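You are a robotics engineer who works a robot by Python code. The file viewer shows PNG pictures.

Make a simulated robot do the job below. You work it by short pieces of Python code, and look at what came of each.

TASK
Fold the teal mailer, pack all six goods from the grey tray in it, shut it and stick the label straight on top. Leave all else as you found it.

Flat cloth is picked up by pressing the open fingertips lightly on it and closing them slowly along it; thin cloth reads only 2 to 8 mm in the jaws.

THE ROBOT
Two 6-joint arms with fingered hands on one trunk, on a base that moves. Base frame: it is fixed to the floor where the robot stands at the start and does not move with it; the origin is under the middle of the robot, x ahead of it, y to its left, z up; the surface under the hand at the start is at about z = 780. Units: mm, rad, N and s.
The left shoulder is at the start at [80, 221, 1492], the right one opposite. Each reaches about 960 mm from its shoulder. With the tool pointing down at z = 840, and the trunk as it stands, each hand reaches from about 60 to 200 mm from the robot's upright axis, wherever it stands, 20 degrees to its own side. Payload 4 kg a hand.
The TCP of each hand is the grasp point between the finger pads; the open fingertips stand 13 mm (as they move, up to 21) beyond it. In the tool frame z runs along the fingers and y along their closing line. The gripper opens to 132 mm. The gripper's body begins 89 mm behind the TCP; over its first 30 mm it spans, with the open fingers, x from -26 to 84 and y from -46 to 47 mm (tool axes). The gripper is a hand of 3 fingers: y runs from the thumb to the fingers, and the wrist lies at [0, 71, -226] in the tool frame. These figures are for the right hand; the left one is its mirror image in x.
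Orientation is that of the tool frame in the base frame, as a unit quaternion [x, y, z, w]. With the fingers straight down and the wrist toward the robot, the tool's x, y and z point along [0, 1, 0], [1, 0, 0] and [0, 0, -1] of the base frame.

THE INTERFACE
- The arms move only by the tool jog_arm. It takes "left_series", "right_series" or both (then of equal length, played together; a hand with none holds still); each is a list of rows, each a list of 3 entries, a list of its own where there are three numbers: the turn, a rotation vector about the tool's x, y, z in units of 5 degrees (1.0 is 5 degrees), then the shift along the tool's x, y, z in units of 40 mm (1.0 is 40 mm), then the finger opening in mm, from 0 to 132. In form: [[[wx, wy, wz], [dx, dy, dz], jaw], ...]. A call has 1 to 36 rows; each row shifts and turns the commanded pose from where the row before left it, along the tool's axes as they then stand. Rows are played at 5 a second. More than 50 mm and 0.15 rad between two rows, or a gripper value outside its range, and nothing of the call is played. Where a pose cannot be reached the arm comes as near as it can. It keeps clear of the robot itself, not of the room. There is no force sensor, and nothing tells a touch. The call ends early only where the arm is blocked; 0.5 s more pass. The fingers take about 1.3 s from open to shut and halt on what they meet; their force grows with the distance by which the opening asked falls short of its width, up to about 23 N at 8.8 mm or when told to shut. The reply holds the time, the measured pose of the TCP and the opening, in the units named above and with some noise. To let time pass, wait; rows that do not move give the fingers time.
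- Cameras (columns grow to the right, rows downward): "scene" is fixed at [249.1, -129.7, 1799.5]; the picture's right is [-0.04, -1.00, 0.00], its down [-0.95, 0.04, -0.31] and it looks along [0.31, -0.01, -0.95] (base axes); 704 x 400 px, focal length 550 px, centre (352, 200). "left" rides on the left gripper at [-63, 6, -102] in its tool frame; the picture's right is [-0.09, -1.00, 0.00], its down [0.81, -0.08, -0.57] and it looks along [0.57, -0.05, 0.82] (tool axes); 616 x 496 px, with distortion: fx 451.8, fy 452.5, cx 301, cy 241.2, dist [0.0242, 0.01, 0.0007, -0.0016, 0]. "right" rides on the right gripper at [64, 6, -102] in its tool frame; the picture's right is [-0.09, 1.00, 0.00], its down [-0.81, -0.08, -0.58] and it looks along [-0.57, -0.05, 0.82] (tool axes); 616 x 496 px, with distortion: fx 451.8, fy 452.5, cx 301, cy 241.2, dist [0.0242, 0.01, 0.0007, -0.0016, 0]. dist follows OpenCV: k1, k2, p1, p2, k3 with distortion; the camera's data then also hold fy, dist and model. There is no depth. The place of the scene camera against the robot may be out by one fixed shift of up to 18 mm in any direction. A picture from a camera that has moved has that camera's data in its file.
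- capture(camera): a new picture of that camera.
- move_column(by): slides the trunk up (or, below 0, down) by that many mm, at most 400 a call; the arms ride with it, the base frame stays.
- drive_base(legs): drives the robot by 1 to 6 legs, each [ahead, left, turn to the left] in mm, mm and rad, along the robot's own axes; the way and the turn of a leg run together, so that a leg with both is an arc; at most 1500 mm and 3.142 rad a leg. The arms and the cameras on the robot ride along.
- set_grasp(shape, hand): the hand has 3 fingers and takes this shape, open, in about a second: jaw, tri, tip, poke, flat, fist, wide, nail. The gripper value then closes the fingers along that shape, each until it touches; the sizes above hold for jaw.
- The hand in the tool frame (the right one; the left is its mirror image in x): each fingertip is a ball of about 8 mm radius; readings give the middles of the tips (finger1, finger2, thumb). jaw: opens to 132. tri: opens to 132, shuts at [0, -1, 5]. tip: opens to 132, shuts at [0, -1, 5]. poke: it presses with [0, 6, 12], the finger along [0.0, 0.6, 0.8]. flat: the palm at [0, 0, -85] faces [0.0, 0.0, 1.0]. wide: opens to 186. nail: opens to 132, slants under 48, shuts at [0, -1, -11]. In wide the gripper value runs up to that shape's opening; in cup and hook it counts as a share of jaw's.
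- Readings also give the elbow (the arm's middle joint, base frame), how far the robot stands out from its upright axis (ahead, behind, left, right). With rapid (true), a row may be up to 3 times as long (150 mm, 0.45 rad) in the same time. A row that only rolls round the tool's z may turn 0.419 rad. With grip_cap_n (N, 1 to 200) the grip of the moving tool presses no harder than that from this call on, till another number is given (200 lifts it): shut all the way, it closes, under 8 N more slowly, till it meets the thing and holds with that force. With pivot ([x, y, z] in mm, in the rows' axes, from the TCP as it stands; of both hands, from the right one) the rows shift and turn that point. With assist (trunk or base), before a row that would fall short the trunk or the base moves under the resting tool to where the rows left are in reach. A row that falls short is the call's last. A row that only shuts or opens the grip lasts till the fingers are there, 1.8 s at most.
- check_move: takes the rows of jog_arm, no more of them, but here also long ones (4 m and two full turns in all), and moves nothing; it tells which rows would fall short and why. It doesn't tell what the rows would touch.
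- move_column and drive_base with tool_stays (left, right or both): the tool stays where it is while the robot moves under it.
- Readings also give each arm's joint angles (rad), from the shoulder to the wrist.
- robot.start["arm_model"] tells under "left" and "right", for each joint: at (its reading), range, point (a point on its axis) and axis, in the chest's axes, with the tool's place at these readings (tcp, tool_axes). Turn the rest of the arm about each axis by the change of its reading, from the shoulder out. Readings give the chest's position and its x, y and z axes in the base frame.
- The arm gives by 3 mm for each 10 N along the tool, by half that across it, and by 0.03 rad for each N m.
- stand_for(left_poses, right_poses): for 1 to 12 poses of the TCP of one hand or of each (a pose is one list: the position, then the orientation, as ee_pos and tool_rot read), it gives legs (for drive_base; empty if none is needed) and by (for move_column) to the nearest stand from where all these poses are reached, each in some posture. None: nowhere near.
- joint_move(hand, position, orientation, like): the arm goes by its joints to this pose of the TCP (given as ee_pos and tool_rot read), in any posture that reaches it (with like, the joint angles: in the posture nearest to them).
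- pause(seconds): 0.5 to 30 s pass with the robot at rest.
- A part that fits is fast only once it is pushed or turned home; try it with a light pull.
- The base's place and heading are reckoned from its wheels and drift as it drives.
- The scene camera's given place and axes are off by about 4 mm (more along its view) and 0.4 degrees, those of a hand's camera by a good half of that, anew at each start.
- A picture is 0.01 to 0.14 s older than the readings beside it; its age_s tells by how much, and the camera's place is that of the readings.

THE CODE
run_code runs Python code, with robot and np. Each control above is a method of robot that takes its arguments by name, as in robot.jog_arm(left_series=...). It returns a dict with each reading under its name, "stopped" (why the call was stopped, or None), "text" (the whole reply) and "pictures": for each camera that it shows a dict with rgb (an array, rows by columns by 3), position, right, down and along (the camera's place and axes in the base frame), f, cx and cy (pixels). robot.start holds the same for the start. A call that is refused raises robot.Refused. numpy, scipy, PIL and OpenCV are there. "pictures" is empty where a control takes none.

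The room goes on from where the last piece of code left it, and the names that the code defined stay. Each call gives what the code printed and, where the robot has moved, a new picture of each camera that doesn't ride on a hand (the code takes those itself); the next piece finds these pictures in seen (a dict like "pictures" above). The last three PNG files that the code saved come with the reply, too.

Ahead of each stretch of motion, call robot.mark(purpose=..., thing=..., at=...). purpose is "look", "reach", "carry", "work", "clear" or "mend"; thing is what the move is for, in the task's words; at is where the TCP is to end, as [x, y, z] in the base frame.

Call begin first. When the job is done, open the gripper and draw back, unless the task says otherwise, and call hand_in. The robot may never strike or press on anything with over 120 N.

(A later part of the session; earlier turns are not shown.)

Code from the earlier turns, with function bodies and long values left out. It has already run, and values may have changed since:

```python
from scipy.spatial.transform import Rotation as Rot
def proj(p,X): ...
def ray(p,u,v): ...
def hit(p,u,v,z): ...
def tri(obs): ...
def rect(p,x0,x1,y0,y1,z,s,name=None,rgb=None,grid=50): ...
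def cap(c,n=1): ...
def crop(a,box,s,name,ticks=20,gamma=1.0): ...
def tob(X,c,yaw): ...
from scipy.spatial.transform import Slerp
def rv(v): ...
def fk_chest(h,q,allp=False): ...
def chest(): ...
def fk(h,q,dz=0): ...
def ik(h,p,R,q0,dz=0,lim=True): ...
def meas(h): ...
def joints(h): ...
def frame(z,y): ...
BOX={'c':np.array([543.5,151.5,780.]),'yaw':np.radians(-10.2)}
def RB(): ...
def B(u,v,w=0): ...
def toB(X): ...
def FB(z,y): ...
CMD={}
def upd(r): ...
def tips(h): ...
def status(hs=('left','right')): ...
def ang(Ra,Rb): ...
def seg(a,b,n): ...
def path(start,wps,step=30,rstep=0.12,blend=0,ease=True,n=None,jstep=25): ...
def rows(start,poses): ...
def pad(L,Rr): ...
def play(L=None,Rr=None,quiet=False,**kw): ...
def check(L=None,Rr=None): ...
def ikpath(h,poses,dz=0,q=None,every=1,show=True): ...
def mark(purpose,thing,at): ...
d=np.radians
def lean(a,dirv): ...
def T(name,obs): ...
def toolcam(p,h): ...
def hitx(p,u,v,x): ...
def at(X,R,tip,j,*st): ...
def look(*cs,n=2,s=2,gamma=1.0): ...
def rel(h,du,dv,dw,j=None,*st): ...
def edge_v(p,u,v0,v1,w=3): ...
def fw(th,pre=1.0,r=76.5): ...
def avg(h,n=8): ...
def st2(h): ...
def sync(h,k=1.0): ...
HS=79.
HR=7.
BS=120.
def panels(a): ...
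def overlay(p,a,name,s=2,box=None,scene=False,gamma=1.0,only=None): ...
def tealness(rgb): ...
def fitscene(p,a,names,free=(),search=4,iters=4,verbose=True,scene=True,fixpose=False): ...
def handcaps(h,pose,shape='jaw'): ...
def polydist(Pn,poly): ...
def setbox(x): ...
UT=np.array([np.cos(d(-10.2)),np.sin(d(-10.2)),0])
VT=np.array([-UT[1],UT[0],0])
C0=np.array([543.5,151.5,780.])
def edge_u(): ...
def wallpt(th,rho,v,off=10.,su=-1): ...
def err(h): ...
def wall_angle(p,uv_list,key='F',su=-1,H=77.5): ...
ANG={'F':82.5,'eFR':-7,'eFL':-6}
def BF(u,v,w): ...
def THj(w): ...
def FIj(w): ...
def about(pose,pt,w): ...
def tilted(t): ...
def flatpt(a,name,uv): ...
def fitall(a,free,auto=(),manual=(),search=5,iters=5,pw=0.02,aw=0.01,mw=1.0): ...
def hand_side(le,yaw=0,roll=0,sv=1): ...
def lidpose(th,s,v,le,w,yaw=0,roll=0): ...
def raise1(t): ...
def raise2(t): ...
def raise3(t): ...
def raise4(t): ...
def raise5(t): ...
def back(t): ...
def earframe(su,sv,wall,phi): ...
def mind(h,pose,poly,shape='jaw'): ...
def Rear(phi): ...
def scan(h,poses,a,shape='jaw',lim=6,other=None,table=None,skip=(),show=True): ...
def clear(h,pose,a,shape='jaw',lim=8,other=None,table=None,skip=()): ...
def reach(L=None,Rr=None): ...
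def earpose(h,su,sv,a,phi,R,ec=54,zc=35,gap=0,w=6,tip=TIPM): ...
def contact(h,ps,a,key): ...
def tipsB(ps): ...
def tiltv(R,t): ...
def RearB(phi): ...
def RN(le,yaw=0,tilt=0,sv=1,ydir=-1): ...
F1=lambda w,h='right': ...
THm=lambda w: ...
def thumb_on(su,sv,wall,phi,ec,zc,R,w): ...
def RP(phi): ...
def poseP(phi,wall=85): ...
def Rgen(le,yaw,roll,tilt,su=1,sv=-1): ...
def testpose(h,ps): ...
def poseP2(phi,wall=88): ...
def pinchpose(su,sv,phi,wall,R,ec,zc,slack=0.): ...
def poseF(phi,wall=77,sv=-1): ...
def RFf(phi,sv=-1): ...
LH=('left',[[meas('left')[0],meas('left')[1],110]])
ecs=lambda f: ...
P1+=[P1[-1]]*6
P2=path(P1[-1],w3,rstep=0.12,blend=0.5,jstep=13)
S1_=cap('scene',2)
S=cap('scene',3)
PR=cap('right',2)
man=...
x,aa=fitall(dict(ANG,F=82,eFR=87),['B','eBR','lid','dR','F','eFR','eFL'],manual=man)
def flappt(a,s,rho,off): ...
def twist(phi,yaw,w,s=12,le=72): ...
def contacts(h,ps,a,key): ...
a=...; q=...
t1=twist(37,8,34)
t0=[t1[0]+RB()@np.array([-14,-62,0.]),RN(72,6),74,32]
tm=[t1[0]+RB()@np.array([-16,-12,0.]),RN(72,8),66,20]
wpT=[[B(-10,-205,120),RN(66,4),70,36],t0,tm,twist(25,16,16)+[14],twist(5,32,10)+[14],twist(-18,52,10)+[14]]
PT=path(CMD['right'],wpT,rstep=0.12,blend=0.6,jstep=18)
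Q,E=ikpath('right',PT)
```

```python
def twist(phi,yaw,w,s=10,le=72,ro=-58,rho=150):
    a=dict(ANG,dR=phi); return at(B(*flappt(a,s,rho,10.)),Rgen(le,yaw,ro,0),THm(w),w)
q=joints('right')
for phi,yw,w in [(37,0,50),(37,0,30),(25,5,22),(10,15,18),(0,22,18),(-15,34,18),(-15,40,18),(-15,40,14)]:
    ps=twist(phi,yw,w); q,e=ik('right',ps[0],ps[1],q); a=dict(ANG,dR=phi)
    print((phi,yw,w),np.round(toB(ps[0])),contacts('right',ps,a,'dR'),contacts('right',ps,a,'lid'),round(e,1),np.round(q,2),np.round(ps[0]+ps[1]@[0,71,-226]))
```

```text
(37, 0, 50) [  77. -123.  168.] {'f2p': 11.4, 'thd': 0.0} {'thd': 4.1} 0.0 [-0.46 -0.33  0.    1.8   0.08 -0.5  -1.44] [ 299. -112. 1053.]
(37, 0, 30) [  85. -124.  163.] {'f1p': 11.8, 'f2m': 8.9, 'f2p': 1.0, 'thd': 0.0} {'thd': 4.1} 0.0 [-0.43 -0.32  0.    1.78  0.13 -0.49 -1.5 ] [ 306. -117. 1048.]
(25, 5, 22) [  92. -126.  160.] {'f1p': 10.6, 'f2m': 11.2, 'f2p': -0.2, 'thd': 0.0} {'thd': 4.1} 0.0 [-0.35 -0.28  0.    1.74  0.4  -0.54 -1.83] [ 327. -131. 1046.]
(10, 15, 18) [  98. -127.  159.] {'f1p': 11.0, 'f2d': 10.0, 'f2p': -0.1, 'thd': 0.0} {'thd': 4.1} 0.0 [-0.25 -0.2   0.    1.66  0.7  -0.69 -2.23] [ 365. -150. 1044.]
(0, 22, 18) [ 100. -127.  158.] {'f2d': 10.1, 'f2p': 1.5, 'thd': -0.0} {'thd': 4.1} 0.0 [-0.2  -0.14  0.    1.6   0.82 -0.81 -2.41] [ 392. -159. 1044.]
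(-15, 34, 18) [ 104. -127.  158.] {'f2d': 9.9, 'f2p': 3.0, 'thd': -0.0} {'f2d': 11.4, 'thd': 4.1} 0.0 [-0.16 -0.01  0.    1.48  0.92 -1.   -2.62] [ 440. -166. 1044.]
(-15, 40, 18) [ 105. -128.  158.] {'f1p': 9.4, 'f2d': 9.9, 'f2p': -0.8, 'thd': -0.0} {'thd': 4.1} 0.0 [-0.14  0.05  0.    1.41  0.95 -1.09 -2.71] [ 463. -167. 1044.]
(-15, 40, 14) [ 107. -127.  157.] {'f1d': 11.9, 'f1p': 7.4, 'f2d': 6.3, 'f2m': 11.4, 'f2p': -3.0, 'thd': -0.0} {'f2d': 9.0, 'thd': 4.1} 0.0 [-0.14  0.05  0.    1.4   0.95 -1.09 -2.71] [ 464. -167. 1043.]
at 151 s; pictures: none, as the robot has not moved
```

```python
t1=twist(37,3,56); 
t0=[t1[0]+RB()@np.array([-4,-72,-4.]),Rgen(70,0,-58,0),78,30]
tm=[t1[0]+RB()@np.array([-4,-8,0.]),Rgen(72,2,-58,0),70,22]
wpT=[[B(-15,-205,125),Rgen(62,0,-62,0),70,36],t0,tm,twist(26,6,26)+[14],twist(5,20,19)+[14],twist(-24,47,18)+[14]]
PT=path(CMD['right'],wpT,rstep=0.125,blend=0.6,jstep=20); PT+=[PT[-1]]*2
b1=twist(8,18,34); b2=[b1[0]+RB()@np.array([2,-75,-6.]),Rgen(72,8,-45,0),44,30]
PB=path(PT[-1],[b1+[18],b2],rstep=0.13,blend=0.6,jstep=20)
Q,E=ikpath('right',PT+PB); print(np.abs(np.diff(Q,axis=0)).max(0))
print([min(contacts('right',p,ANG,'dR').values(),default=99) for p in PT]); print([min(contacts('right',p,dict(ANG,dR=14),'dR').values(),default=99) for p in PB])
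m=scan('right',PT+PB,ANG,lim=12,other=LH,skip=('dR',)); ok=reach(None,PT+PB); print(len(PT),len(PB),ok)
```

```text
right ik err max 0.0 at 17 min [-1.08 -0.6   0.    1.31 -1.3  -1.18 -2.8 ] max [-0.06  0.13  0.    1.93  0.98 -0.45 -0.33] end [-0.06 -0.34  0.    1.81  0.63 -0.86 -2.05]
[0.15 0.08 0.   0.1  0.32 0.12 0.31]
[99, 99, 99, 99, 99, 99, 99, 99, 99, 99, 6.8, 3.6, -7.6, -10.4, -10.8, -10.8, -9.2, -8.9, -9.0, -9.0, -9.0]
[-10.6, -11.6, -8.0, -2.5, 4.3, 99, 6.3, 11.8]
right near: [(3.1, 23, 'thd', 'lid'), (11.7, 18, 'f2d', 'lid')]
21 8 True
at 151 s; pictures: scene
```

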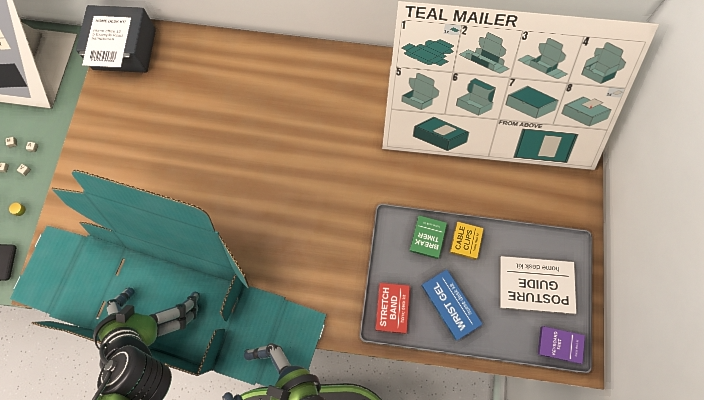

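```python
b1=twist(10,14,44); b2=[b1[0]+RB()@np.array([0,-78,-6.]),Rgen(72,4,-45,0),50,30]
PB=path(PT[-1],[b1+[18],b2],rstep=0.13,blend=0.6,jstep=20)
mark('mend','right dust flap of the mailer',PT[-1][0])
play(None,PT)
S1_=cap('scene',2)
mark('clear','right dust flap of the mailer',PB[-1][0])
play(None,PB)
S=cap('scene',3); PR=cap('right',2)
overlay(S1_,dict(ANG,dR=-20),'c.png',3,(0,150,400,400),True,0.7)
a=dict(ANG,dR=15)
overlay(S,a,'a.png',4,(0,130,360,400),True,0.7); overlay(PR,a,'b.png',2,gamma=0.7)
```

```text
right B [ 108.97 -129.18  159.8 ] err(B) [ 1.49 -2.04  1.94] rot err [ 0.09 -0.1  -0.25] w 19.7 jaw q [-0.13  0.11  0.    1.34  0.98 -1.19 -2.8 ]
   tipsB [[94.1, -140.9, 155.9], [97.8, -128.0, 177.0], [117.6, -120.1, 151.0]]
t 155.4 stopped None chest z 1491.2
right B [  86.15 -206.76  162.2 ] err(B) [-0.05 -1.59  2.92] rot err [ 0.18 -0.27 -0.35] w 50.2 jaw q [-0.09 -0.41  0.    1.87  0.57 -0.79 -1.94]
   tipsB [[53.7, -199.4, 174.2], [70.5, -193.1, 191.3], [111.0, -208.5, 138.1]]
t 158.1 stopped None chest z 1491.8
at 158 s; pictures: scene, c.png, a.png, b.png
```

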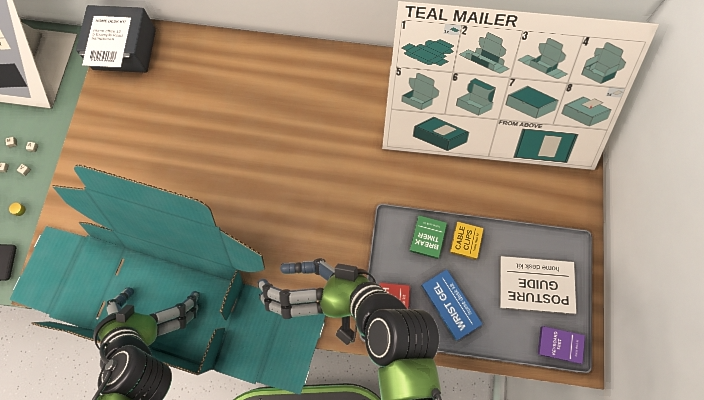

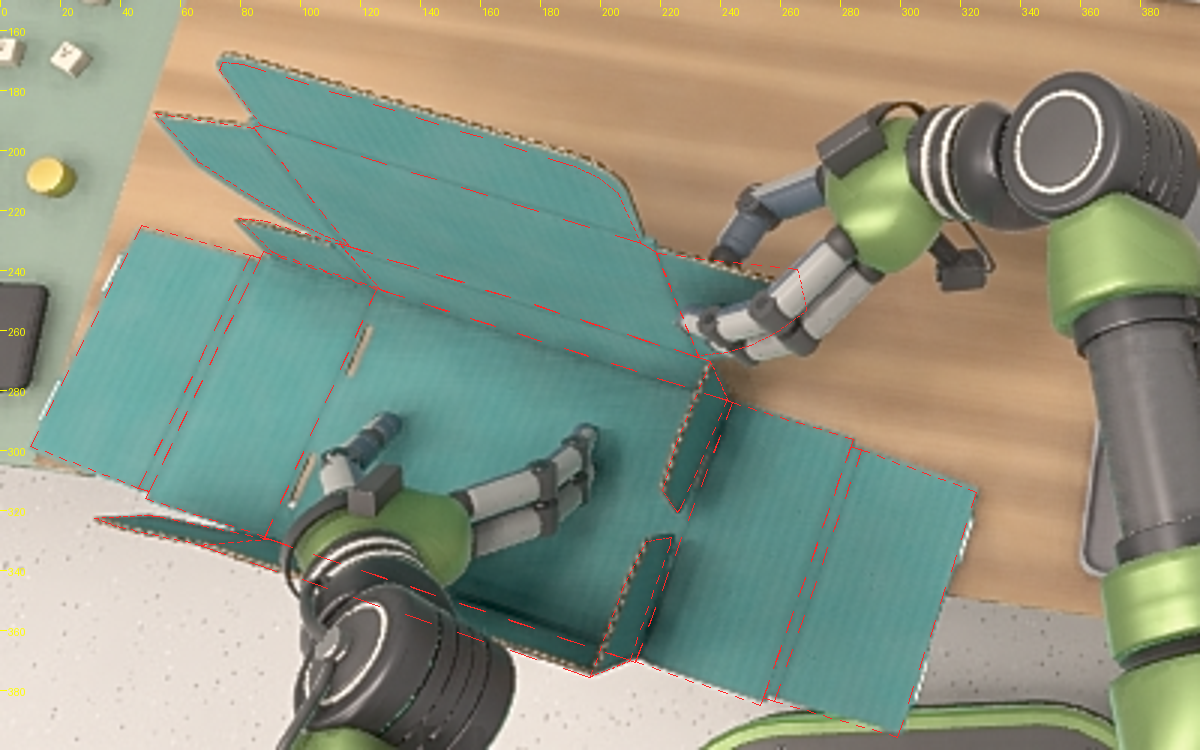

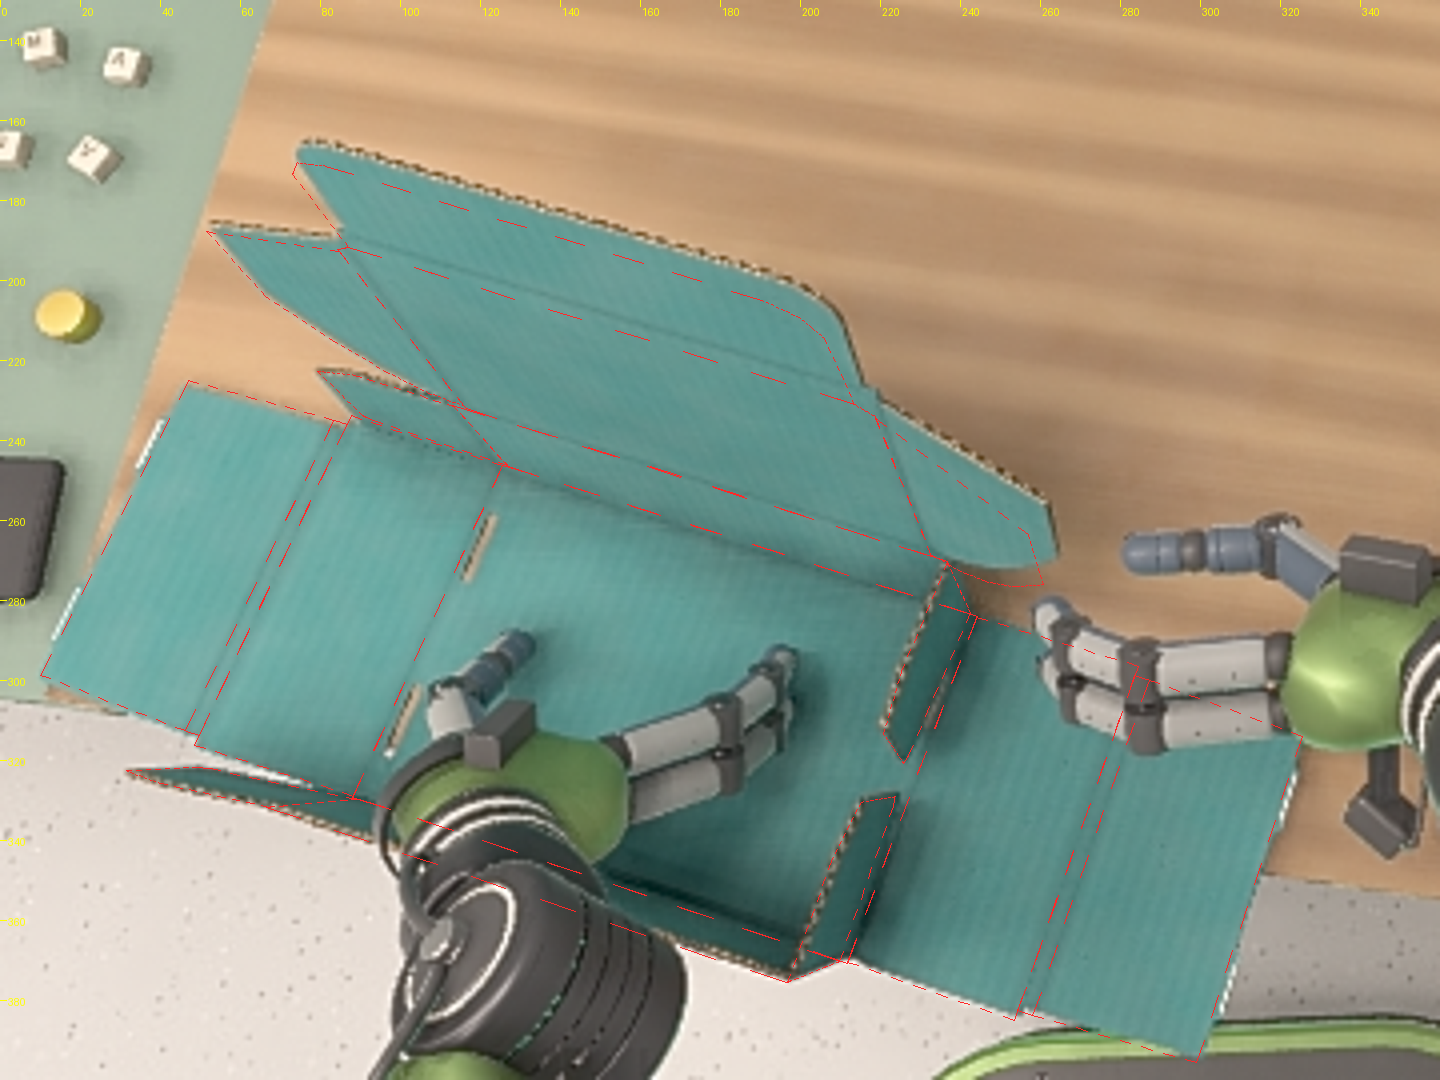

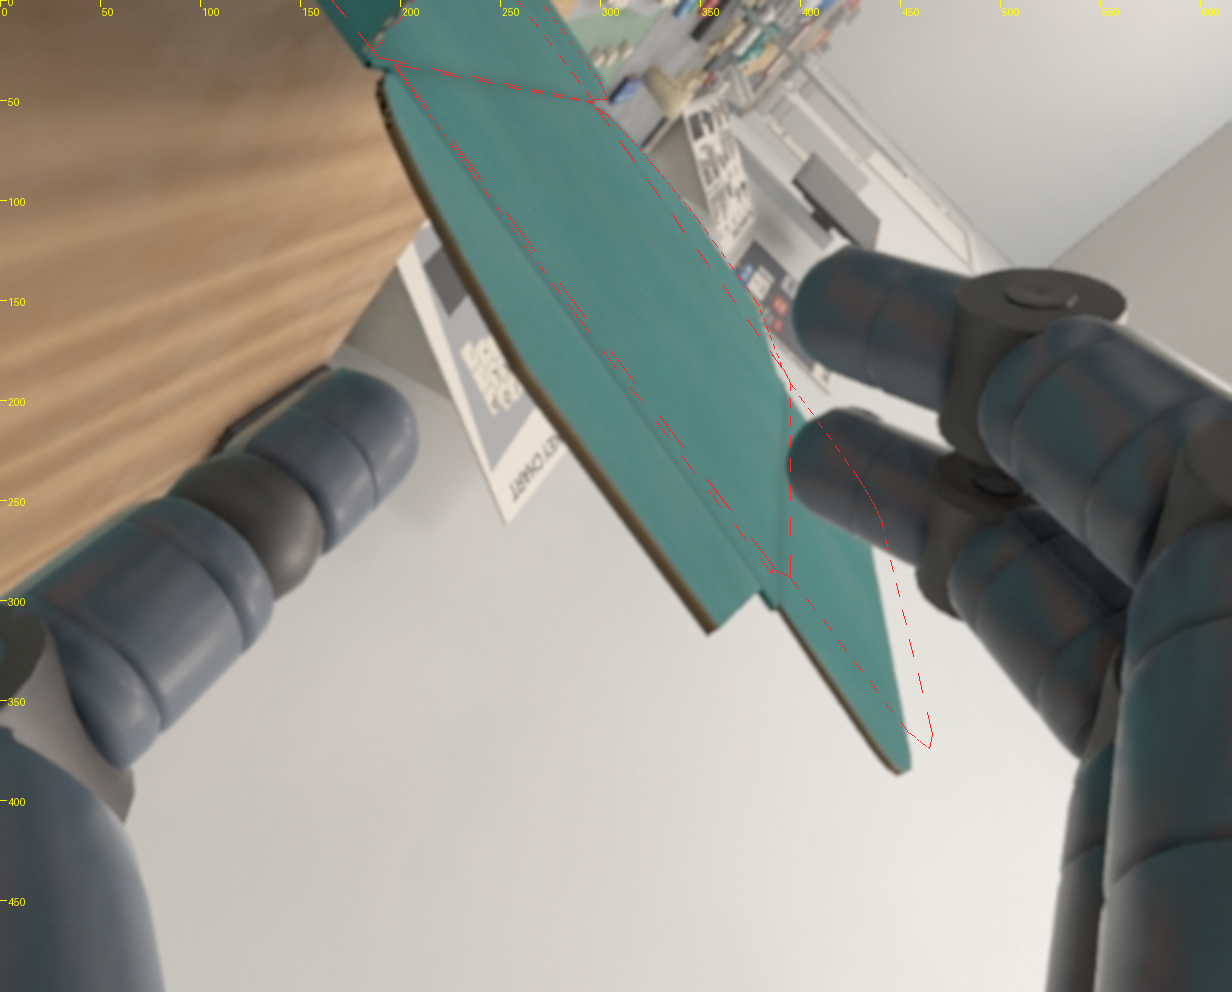

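```python
ANG.update(dR=8,lid=-3)
def chain(th,sg):
    """in (outward,up) coordinates: top crease, third crease, direction and outer normal of the inner panel"""
    u=lambda a:np.array([np.cos(d(a)),np.sin(d(a))]); C=np.array([BS,1.5]); Tp=C+HS*u(th); K=Tp+HR*u(th+sg/2); b=th+sg
    return C,Tp,K,u(b),u(b-90),u(th),u(th-90)
def sideang(sv,th,sg): k='L' if sv>0 else 'R'; return {'s'+k:th,'r'+k:sg/2,'i'+k:sg/2}
def sidepose(sv,th,sg,c,U,L=None,w=None,sT=None,gap=0.):
    C,Tp,K,e,n,eo,no=chain(th,sg); f=K+e*c+n*(9.3+gap)
    if L is None:
        t=C+eo*sT+no*10.; dv=f-t; L=np.degrees(np.arctan2(dv[1],-dv[0])); w=np.linalg.norm(dv)-17
    return at(B(U,sv*f[0],f[1]),Rgen(L,0,0,0,1,sv),np.array([0,w/2+8,5.]),w)
def sidekeys(sv,U0=-30,U1=0):
    K=[((0,0),dict(c=58,U=U0,L=76,w=8,gap=6)),((18,14),dict(c=54,U=U0,L=77,w=12)),((39,30),dict(c=48,U=U0,L=78,w=30)),((52,45),dict(c=46,U=U0,L=78,w=52)),
       ((64,58),dict(c=45,U=U0*0.8,sT=52)),((76,70),dict(c=45,U=(U0+U1)/2,sT=52)),((86,90),dict(c=45,U=U1+U0*0.15,sT=51)),((88,112),dict(c=45,U=U1,sT=47)),((88,135),dict(c=46,U=U1,sT=41)),((88,155),dict(c=48,U=U1,sT=35)),((89,172),dict(c=52,U=U1,sT=28))]
    return [(k,sidepose(sv,*k,**kw)) for k,kw in K]
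LH0=rel('left',0,76,0,120); LHm=('left',[[LH0[0]+[0,0,9.],LH0[1],120]]); print(tipsB(LHm[1][0]))
q=joints('right')
for k,ps in sidekeys(-1):
    a=dict(ANG,**sideang(-1,*k)); q,e=ik('right',ps[0],ps[1],q)
    print(k,np.round(toB(ps[0])),'L',round(np.degrees(np.arccos(-ps[1][2,2]))),'w',round(ps[2]),round(e,1),np.round(q,2),contacts('right',ps,a,'iR'),contacts('right',ps,a,'sR'))
    print('      ',clear('right',ps,a,lim=12,other=('left',LHm[1][0]),skip=('iR','sR','rR'))[:3],clear('left',LHm[1][0],a,lim=15,skip=('base','sL','F'))[:2])
```

```text
[[30.0, 23.0, 24.0], [11.0, 20.0, 10.0], [-2.0, 157.0, 12.0]]
(0, 0) [ -30. -272.  -24.] L 76 w 8 0.0 [ 0.1  -0.38  0.    1.24  0.83 -0.88 -1.87] {'f1d': -8.6, 'f1m': -7.1, 'f2d': -8.6, 'f2m': -7.1} {}
       [] []
(18, 14) [ -30. -260.   37.] L 77 w 12 0.0 [ 0.03 -0.49  0.    1.52  0.76 -0.97 -1.68] {'f1d': -8.9, 'f1m': -10.6, 'f2d': -8.9, 'f2m': -10.6} {}
       [] []
(39, 30) [ -30. -221.   77.] L 78 w 30 0.0 [-0.21 -0.51  0.    1.66  0.72 -0.91 -1.4 ] {'f1d': -0.0, 'f1m': 4.8, 'f2d': -0.0, 'f2m': 4.8} {}
       [] []
(52, 45) [ -30. -186.   85.] L 78 w 52 0.0 [-0.39 -0.47  0.    1.67  0.66 -0.84 -1.2 ] {'f1d': -0.0, 'f2d': -0.0} {}
       [] []
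(64, 58) [ -24. -150.   85.] L 80 w 63 0.0 [-0.49 -0.39  0.    1.59  0.68 -0.77 -1.13] {'f1d': -0.0, 'f2d': -0.0} {'thd': 0.4}
       [] []
(76, 70) [ -15. -128.   86.] L 61 w 61 0.0 [-0.64 -0.3   0.    1.73  0.22 -1.13 -0.65] {'f1d': -0.0, 'f2d': -0.0} {'thd': 0.4}
       [] []
(86, 90) [  -5. -108.   79.] L 39 w 56 0.0 [-0.77 -0.09  0.    1.66 -0.   -1.59 -0.46] {'f1d': 0.0, 'f2d': 0.0} {'thd': 0.3}
       [(8.1, 'thd', 'eFR')] []
(88, 112) [   0. -103.   68.] L 26 w 50 0.0 [-0.82  0.05  0.    1.52 -0.09 -1.79 -0.42] {'f1d': 0.0, 'f2d': 0.0} {'thd': 0.2}
       [(8.5, 'thd', 'eFR'), (10.0, 'thd', 'eBR')] []
(88, 135) [   0. -105.   55.] L 17 w 40 0.0 [-0.85  0.15  0.    1.37 -0.15 -1.9  -0.39] {'f1d': -0.0, 'f2d': -0.0} {'thd': 0.1, 'thm': 11.5}
       [(7.8, 'thd', 'eFR'), (9.2, 'thd', 'eBR')] []
(88, 155) [  -0. -109.   45.] L 9 w 29 0.0 [-0.88  0.23  0.    1.22 -0.19 -1.96 -0.38] {'f1d': 0.0, 'f2d': 0.0} {'thd': 0.1, 'thm': 10.3}
       [(7.1, 'thd', 'eFR'), (8.5, 'thd', 'eBR'), (28.0, 'wrist', 'Owrist')] []
(89, 172) [   0. -114.   35.] L 3 w 16 0.0 [-0.89  0.3   0.    1.07 -0.21 -1.99 -0.36] {'f1d': 0.0, 'f2d': 0.0} {'thd': 0.0, 'thm': 9.6}
       [(5.9, 'thd', 'eFR'), (7.3, 'thd', 'eBR'), (9.5, 'f2d', 'eBR')] []
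at 158 s; pictures: none, as the robot has not moved
```

```python
def touch(h,ps,a,keys,nrm,gap=0.):
    """shift the pose along nrm (box axes) until it just touches the panels"""
    ps=[ps[0]+RB()@nrm*60,ps[1],ps[2]]; PP=panels(a)
    for i in range(30):
        dd=min(mind(h,ps,PP[k]) for k in keys)-gap
        if abs(dd)<0.15: break
        ps[0]=ps[0]-RB()@nrm*dd
    return ps
def sidekeys(sv,U0=-30,U1=0):
    h='right' if sv<0 else 'left'; k_='L' if sv>0 else 'R'
    K=[((0,0),dict(c=48,U=U0,L=78,w=8)),((8,6),dict(c=48,U=U0,L=78,w=8)),((20,15),dict(c=48,U=U0,L=78,w=12)),((39,30),dict(c=47,U=U0,L=78,w=30)),((52,45),dict(c=46,U=U0,L=78,w=52)),
       ((64,58),dict(c=45,U=U0*0.8,L=77,w=62)),((76,70),dict(c=45,U=(U0+U1)/2,sT=52)),((86,90),dict(c=45,U=U1+U0*0.15,sT=51)),((88,112),dict(c=45,U=U1,sT=46)),((88,135),dict(c=46,U=U1,sT=39)),((88,155),dict(c=47,U=U1,sT=32)),((89,172),dict(c=50,U=U1,sT=26))]
    out=[]
    for k,kw in K:
        ps=sidepose(sv,*k,**kw)
        if k[0]<30:
            n=chain(*k)[4]; ps=touch(h,ps,dict(ANG,**sideang(sv,*k)),['i'+k_],np.array([0,sv*n[0],n[1]]))
        out.append((k,ps))
    return out
KR=sidekeys(-1)
for k,ps in KR: print(k,np.round(toB(ps[0])),round(np.degrees(np.arccos(-ps[1][2,2]))),round(ps[2]),contacts('right',ps,dict(ANG,**sideang(-1,*k)),'iR'))
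k0=KR[0][1]; e0=[k0[0]+[0,0,-7.],k0[1],8,22]; e1=[k0[0]+RB()@np.array([-2,-52,-7.]),k0[1],8,28]
c=CMD['right']; sl=Slerp([0,1],Rot.from_matrix([c[1],k0[1]]))
P=path(c,[[B(0,-300,85),sl(0.75).as_matrix(),20,42],[B(-32,-322,5),k0[1],8,36],e1,e0],rstep=0.13,blend=0.8)
L=path(CMD['left'],[rel('left',0,0,15,118,12),rel('left',0,76,15,120,26),rel('left',0,76,0,120,7)],blend=0.5)
m=scan('right',P,ANG,lim=15,table=None); m2=scan('left',L,ANG,lim=8,skip=('base','sL')); ok=reach(L,P); print(len(P),len(L),ok)
def tabled(h,ps):
    """clearance of the hand from the table block"""
    best=(999,)
    for n,A,Bb,r in handcaps(h,ps):
        X=BOX['c']+np.linspace(A,Bb,7)@RB().T; du=np.maximum(-191-(X-C0)@UT,0); dz=np.maximum(X[:,2]-780,0); dv=np.maximum((X-C0)@VT-303,0)
        dd=np.sqrt(du**2+dz**2+dv**2).min()-r
        if dd<best[0]: best=(round(float(dd),1),n)
    return best
print([tabled('right',p) for p in P[3:]]); print([tabled('right',p) for k,p in KR[:4]])
```

```text
(0, 0) [ -30. -261.  -50.] 78 8 {'f1m': -0.1, 'f1p': 2.5, 'f2m': -0.1, 'f2p': 2.5}
(8, 6) [ -30. -266.  -14.] 78 8 {'f1d': 5.6, 'f1m': 0.1, 'f1p': 10.3, 'f2d': 5.6, 'f2m': 0.1, 'f2p': 10.3}
(20, 15) [ -30. -258.   32.] 78 12 {'f1d': 1.7, 'f1m': 0.0, 'f2d': 1.7, 'f2m': 0.0}
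(39, 30) [ -30. -221.   76.] 78 30 {'f1d': -0.0, 'f1m': 4.8, 'f2d': -0.0, 'f2m': 4.8}
(52, 45) [ -30. -186.   85.] 78 52 {'f1d': -0.0, 'f2d': -0.0}
(64, 58) [ -24. -152.   86.] 77 62 {'f1d': -0.0, 'f2d': -0.0}
(76, 70) [ -15. -128.   86.] 61 61 {'f1d': -0.0, 'f2d': -0.0}
(86, 90) [  -5. -108.   79.] 39 56 {'f1d': 0.0, 'f2d': 0.0}
(88, 112) [   0. -103.   67.] 27 50 {'f1d': 0.0, 'f2d': 0.0}
(88, 135) [   0. -105.   54.] 19 41 {'f1d': -0.0, 'f2d': -0.0}
(88, 155) [  -0. -109.   44.] 14 29 {'f1d': 0.0, 'f2d': 0.0}
(89, 172) [   0. -114.   35.] 10 17 {'f1d': 0.0, 'f2d': 0.0}
right near: [(5.3, 12, 'f1p', 'iR'), (5.3, 12, 'f2p', 'iR'), (5.8, 12, 'f1m', 'iR'), (5.8, 12, 'f2m', 'iR')]
left near: [(-3.9, 2, 'cam', 'F'), (-1.5, 7, 'stalk', 'F'), (7.1, 7, 'body', 'F')]
right hand would fall short: row 5, 6, 7, 8 (row 5: the arm would meet the robot's body; short by 19.0 mm and 0.087 rad; another posture of the arm reaches the last pose; with assist the robot looks for a place from which the rows are in reach)
13 8 False
[(60.9, 'thp'), (43.0, 'thp'), (27.8, 'thp'), (31.7, 'thm'), (28.9, 'f2d'), (28.6, 'f2d'), (27.3, 'f2d'), (23.9, 'f2d'), (19.5, 'f2d'), (17.3, 'f2d')]
[(17.3, 'f2d'), (18.1, 'f2d'), (32.1, 'thd'), (44.0, 'thp')]
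at 158 s; pictures: scene
```

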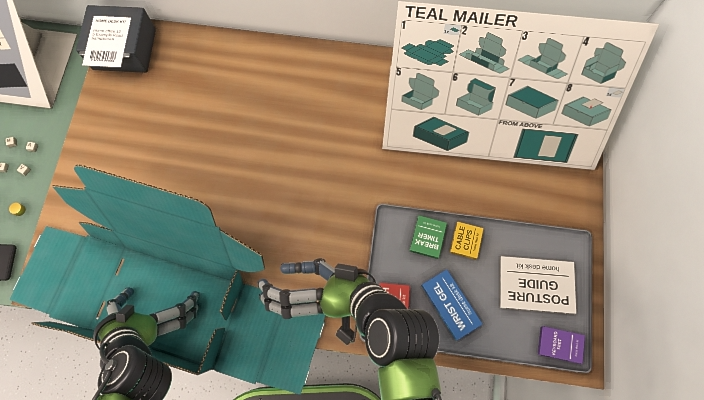

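```python
Q,E=ikpath('right',P); print(np.round(Q,2))
def yawed(ps,a,sv=-1): return [ps[0],rv([0,0,d(-a*sv)])@ps[1]]+list(ps[2:])
for yw in (8,14):
    kk=yawed(k0,yw)
    sl=Slerp([0,1],Rot.from_matrix([c[1],kk[1]]))
    P=path(c,[[B(15,-292,80),sl(0.75).as_matrix(),20,42],[B(-22,-312,5),kk[1],8,36],yawed([e1[0]+RB()@np.array([8,4,0]),*e1[1:]],yw),yawed(e0,yw)],rstep=0.13,blend=0.8)
    print(yw,reach(None,P),[tabled('right',p) for p in P[5::2]]); Q,E=ikpath('right',P); scan('right',P,ANG,lim=12)
```

```text
right ik err max 0.0 at 0 min [-0.07 -0.52  0.    1.    0.59 -1.17 -2.2 ] max [ 0.5  -0.28  0.    1.84  0.98 -0.78 -1.92] end [ 0.05 -0.28  0.    1.    0.98 -0.78 -2.02]
[[-0.07 -0.41  0.    1.84  0.59 -0.82 -1.93]
 [-0.   -0.45  0.    1.82  0.64 -0.88 -1.92]
 [ 0.08 -0.48  0.    1.8   0.68 -0.95 -1.93]
 [ 0.17 -0.5   0.    1.76  0.71 -1.03 -1.95]
 [ 0.29 -0.52  0.    1.71  0.72 -1.12 -1.97]
 [ 0.38 -0.51  0.    1.62  0.72 -1.16 -2.02]
 [ 0.46 -0.47  0.    1.49  0.72 -1.17 -2.07]
 [ 0.5  -0.43  0.    1.34  0.72 -1.16 -2.11]
 [ 0.49 -0.37  0.    1.19  0.76 -1.08 -2.17]
 [ 0.43 -0.31  0.    1.06  0.81 -1.   -2.2 ]
 [ 0.3  -0.29  0.    1.01  0.89 -0.91 -2.16]
 [ 0.13 -0.28  0.    1.    0.95 -0.83 -2.07]
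 [ 0.05 -0.28  0.    1.    0.98 -0.78 -2.02]]
right hand would fall short: row 6, 7, 8 (row 6: the arm would meet the robot's body; short by 28.0 mm and 0.087 rad; another posture of the arm reaches the last pose; with assist the robot looks for a place from which the rows are in reach)
8 False [(14.5, 'thp'), (10.8, 'body'), (4.2, 'neck'), (2.9, 'neck')]
right ik err max 0.0 at 7 min [-0.07 -0.44  0.    0.95  0.59 -1.22 -2.23] max [ 0.4  -0.21  0.    1.84  0.9  -0.83 -1.94] end [ 0.09 -0.21  0.    0.95  0.9  -0.89 -2.1 ]
right near: [(3.6, 12, 'f2p', 'iR'), (4.7, 12, 'f2m', 'iR'), (6.4, 12, 'f1p', 'iR'), (6.5, 12, 'f1m', 'iR')]
14 True [(13.1, 'thp'), (-1.1, 'body'), (-11.2, 'neck'), (-13.2, 'neck')]
right ik err max 0.0 at 7 min [-0.07 -0.41  0.    0.91  0.59 -1.27 -2.26] max [ 0.37 -0.16  0.    1.84  0.85 -0.84 -1.94] end [ 0.1  -0.16  0.    0.91  0.85 -0.95 -2.15]
right near: [(2.2, 12, 'f2p', 'iR'), (3.7, 12, 'f2m', 'iR'), (6.8, 12, 'f1p', 'iR'), (6.9, 12, 'f1m', 'iR')]
at 158 s; pictures: scene
```

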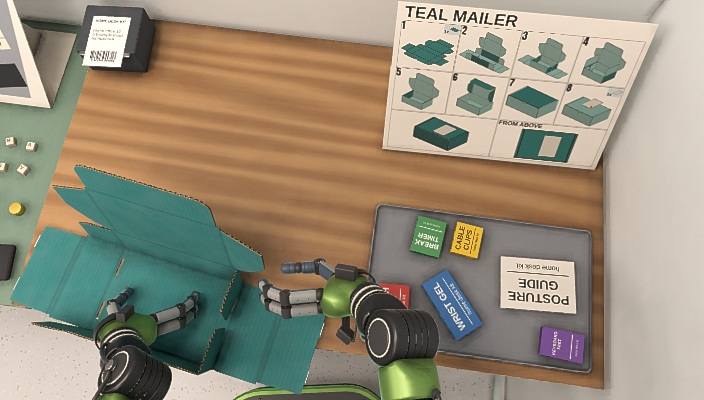

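```python
KR=sidekeys(-1,U0=-45)
k0=KR[0][1]; e0=[k0[0]+[0,0,-6.],k0[1],8,24]; pb=toB(e0[0])
sl=Slerp([0,1],Rot.from_matrix([c[1],k0[1]]))
P=path(c,[[B(-45,-235,118),sl(0.75).as_matrix(),20,44],[B(-112,-250,58),k0[1],8,40],[B(-112,pb[1]+2,pb[2]-2),k0[1],8,36],e0],rstep=0.13,blend=0.9)
print(len(P),reach(None,P),[tabled('right',p) for p in P[5::2]]); Q,E=ikpath('right',P); scan('right',P,ANG,lim=14); print(np.round(Q[::2],2))
PS=path(e0,[ps+[20] for k,ps in KR],rstep=0.12,blend=0.5); print(len(PS),reach(None,P+PS))
```

```text
14 True [(86.9, 'thp'), (106.0, 'f2d'), (97.0, 'f2d'), (67.4, 'f2d'), (32.1, 'f2d')]
right ik err max 0.0 at 7 min [-0.46 -0.65  0.    1.02  0.56 -0.86 -2.01] max [ 0.02 -0.31  0.    1.87  1.17 -0.53 -1.36] end [ 0.02 -0.31  0.    1.02  1.   -0.76 -2.01]
right near: [(4.4, 11, 'f2p', 'iR'), (4.6, 12, 'f1p', 'iR'), (4.9, 13, 'f1m', 'iR'), (4.9, 13, 'f2m', 'iR')]
[[-0.11 -0.41  0.    1.86  0.56 -0.8  -1.88]
 [-0.15 -0.52  0.    1.87  0.57 -0.85 -1.67]
 [-0.22 -0.61  0.    1.85  0.63 -0.85 -1.48]
 [-0.39 -0.65  0.    1.7   0.75 -0.7  -1.36]
 [-0.45 -0.56  0.    1.41  0.96 -0.56 -1.54]
 [-0.29 -0.42  0.    1.09  1.17 -0.57 -1.92]
 [-0.02 -0.33  0.    1.03  1.03 -0.73 -2.01]]
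22 True
at 158 s; pictures: scene
```

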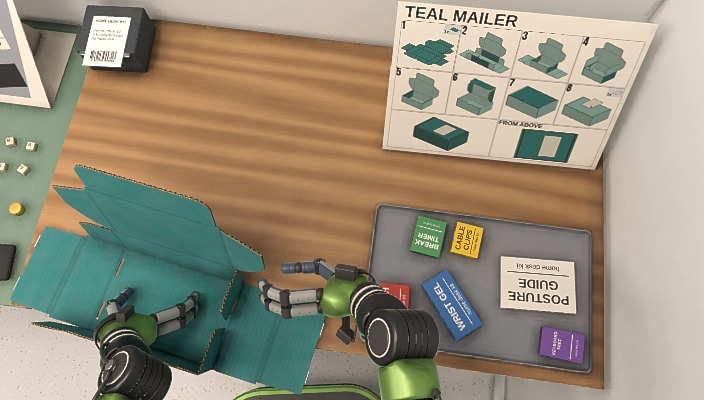

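```python
e0=[k0[0]+[0,0,-10.],k0[1],8,26]; pb=toB(e0[0])
P=path(c,[[B(-45,-235,118),sl(0.75).as_matrix(),20,44],[B(-114,-250,58),k0[1],8,40],[B(-114,pb[1]+2,pb[2]-2),k0[1],8,36],e0],rstep=0.13,blend=0.9)
m=scan('right',P,ANG,lim=14); ok=reach(L,P); assert ok and m>6
mark('reach','right side wall of the mailer',e0[0])
play(L,P)
S=cap('scene',3); PR=cap('right',2); PL=cap('left',2)
overlay(S,ANG,'a.png',4,(0,150,360,400),True,0.7); overlay(PR,ANG,'b.png',2,gamma=0.7)
```

```text
right near: [(7.0, 11, 'f2p', 'iR'), (7.1, 12, 'f1p', 'iR'), (8.3, 13, 'f1m', 'iR'), (8.3, 13, 'f2m', 'iR')]
left B [ 6.81 89.03 18.  ] err(B) [0.51 0.75 8.8 ] rot err [-0.26 -0.62 -0.4 ] w 121.2 jaw q [ 0.12 -0.37  0.    1.62 -0.81 -0.67 -1.13]
   tipsB [[10.8, 19.5, 10.6], [30.1, 24.6, 24.2], [-2.0, 158.1, 11.2]]
right B [ -45.68 -262.49  -59.7 ] err(B) [-0.68 -1.11 -0.1 ] rot err [ 0.07 -0.11 -0.06] w 8.5 jaw q [ 0.03 -0.3   0.    1.    1.02 -0.76 -2.05]
   tipsB [[-58.2, -255.3, -49.1], [-34.2, -255.7, -48.8], [-44.8, -261.4, -73.6]]
t 161.4 stopped None chest z 1490.9
at 161 s; pictures: scene, a.png, b.png
```

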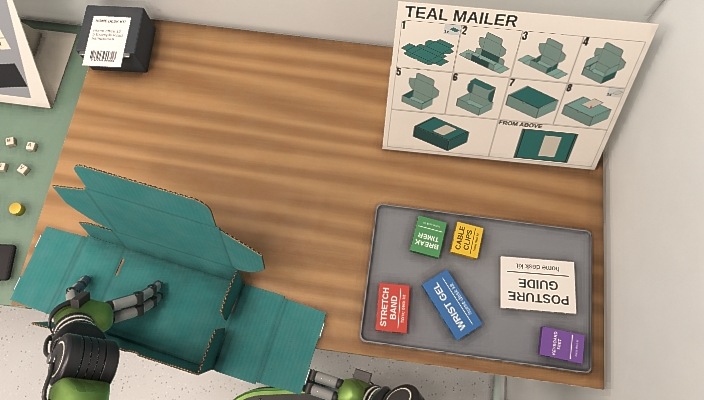

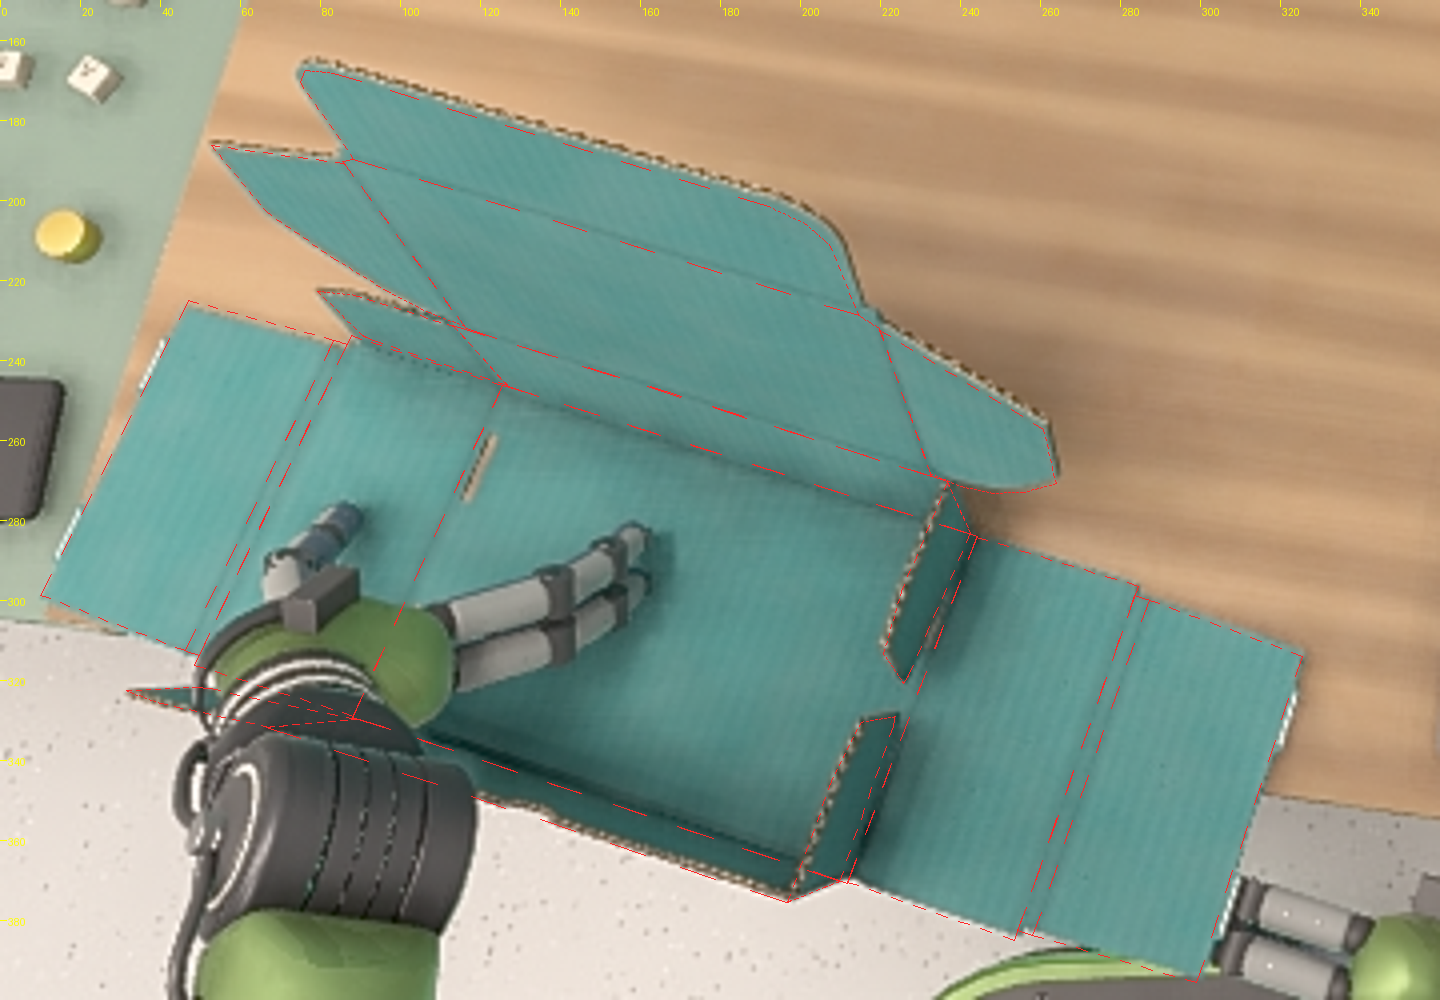

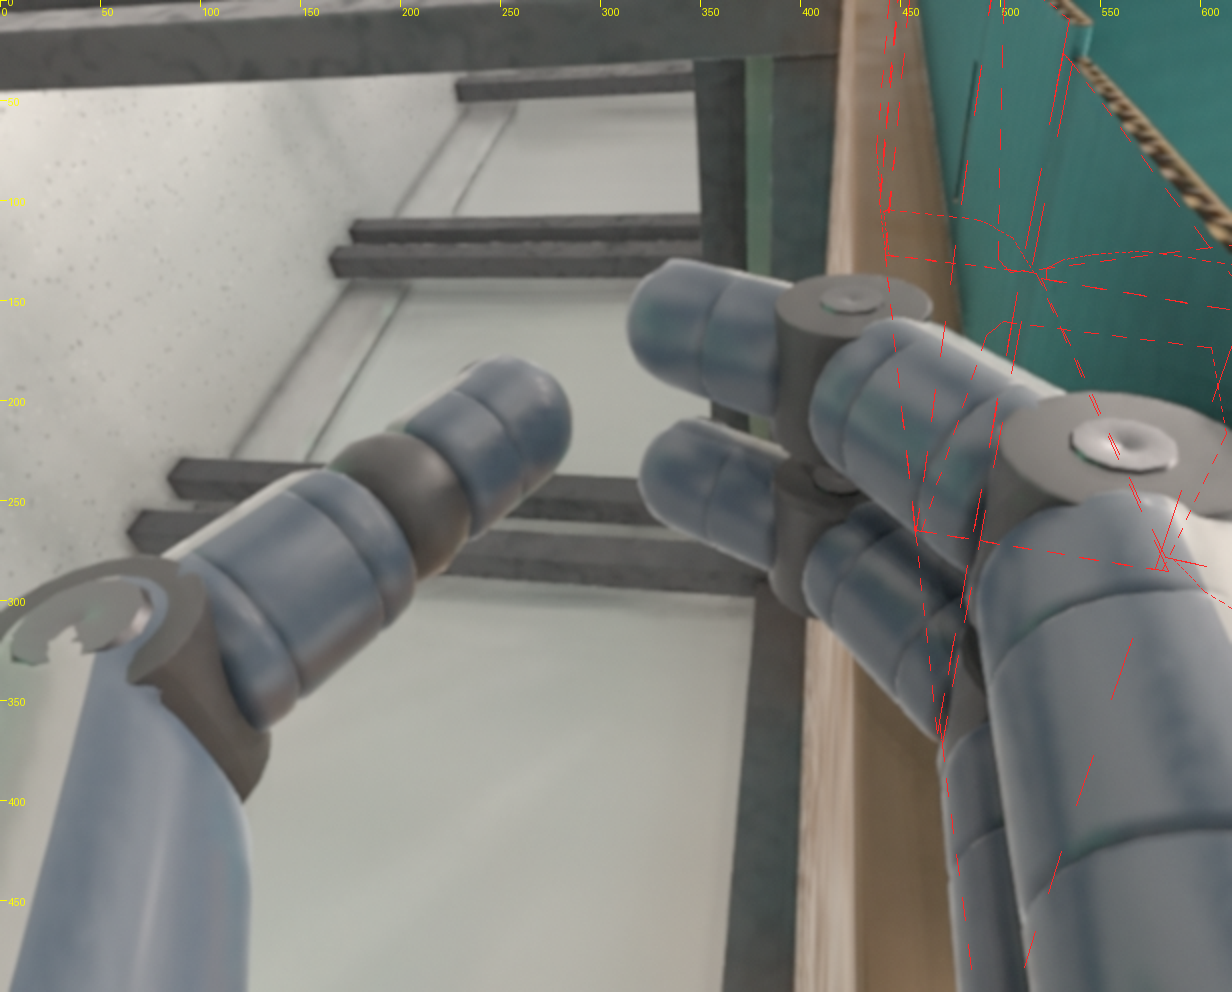

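```python
LH=('left',[[meas('left')[0],meas('left')[1],120]])
P=path(CMD['right'],[ps+[22] for k,ps in KR[:6]],rstep=0.12,blend=0.6,jstep=16)
print(len(P),min(tabled('right',p) for p in P)); assert reach(None,P)
mark('work','right side wall of the mailer',P[-1][0])
play(None,P)
S=cap('scene',3); PR=cap('right',2); PL=cap('left',2)
a=dict(ANG,**sideang(-1,64,58))
overlay(S,a,'a.png',4,(0,150,360,400),True,0.7); overlay(PR,a,'b.png',2,gamma=0.7); status(['left'])
```

```text
12 (32.2, 'f2d')
right B [ -35.89 -151.56   85.5 ] err(B) [ 0.11  0.39 -0.21] rot err [ 0.09 -0.11 -0.06] w 63.7 jaw q [-0.55 -0.43  0.    1.66  0.56 -0.78 -0.99]
   tipsB [[-47.9, -138.0, 122.2], [-24.7, -136.0, 127.0], [-36.2, -157.1, 46.1]]
t 164.4 stopped None chest z 1490.9
left B [ 7.13 89.04 17.7 ] err(B) [0.83 0.76 8.5 ] rot err [-0.22 -0.6  -0.15] w 119.0 jaw q [ 0.12 -0.37  0.    1.62 -0.81 -0.67 -1.13]
   tipsB [[11.4, 19.5, 10.2], [30.7, 24.7, 23.8], [-2.0, 158.0, 10.9]]
t 164.4 stopped None chest z 1490.9
at 164 s; pictures: scene, a.png, b.png
```

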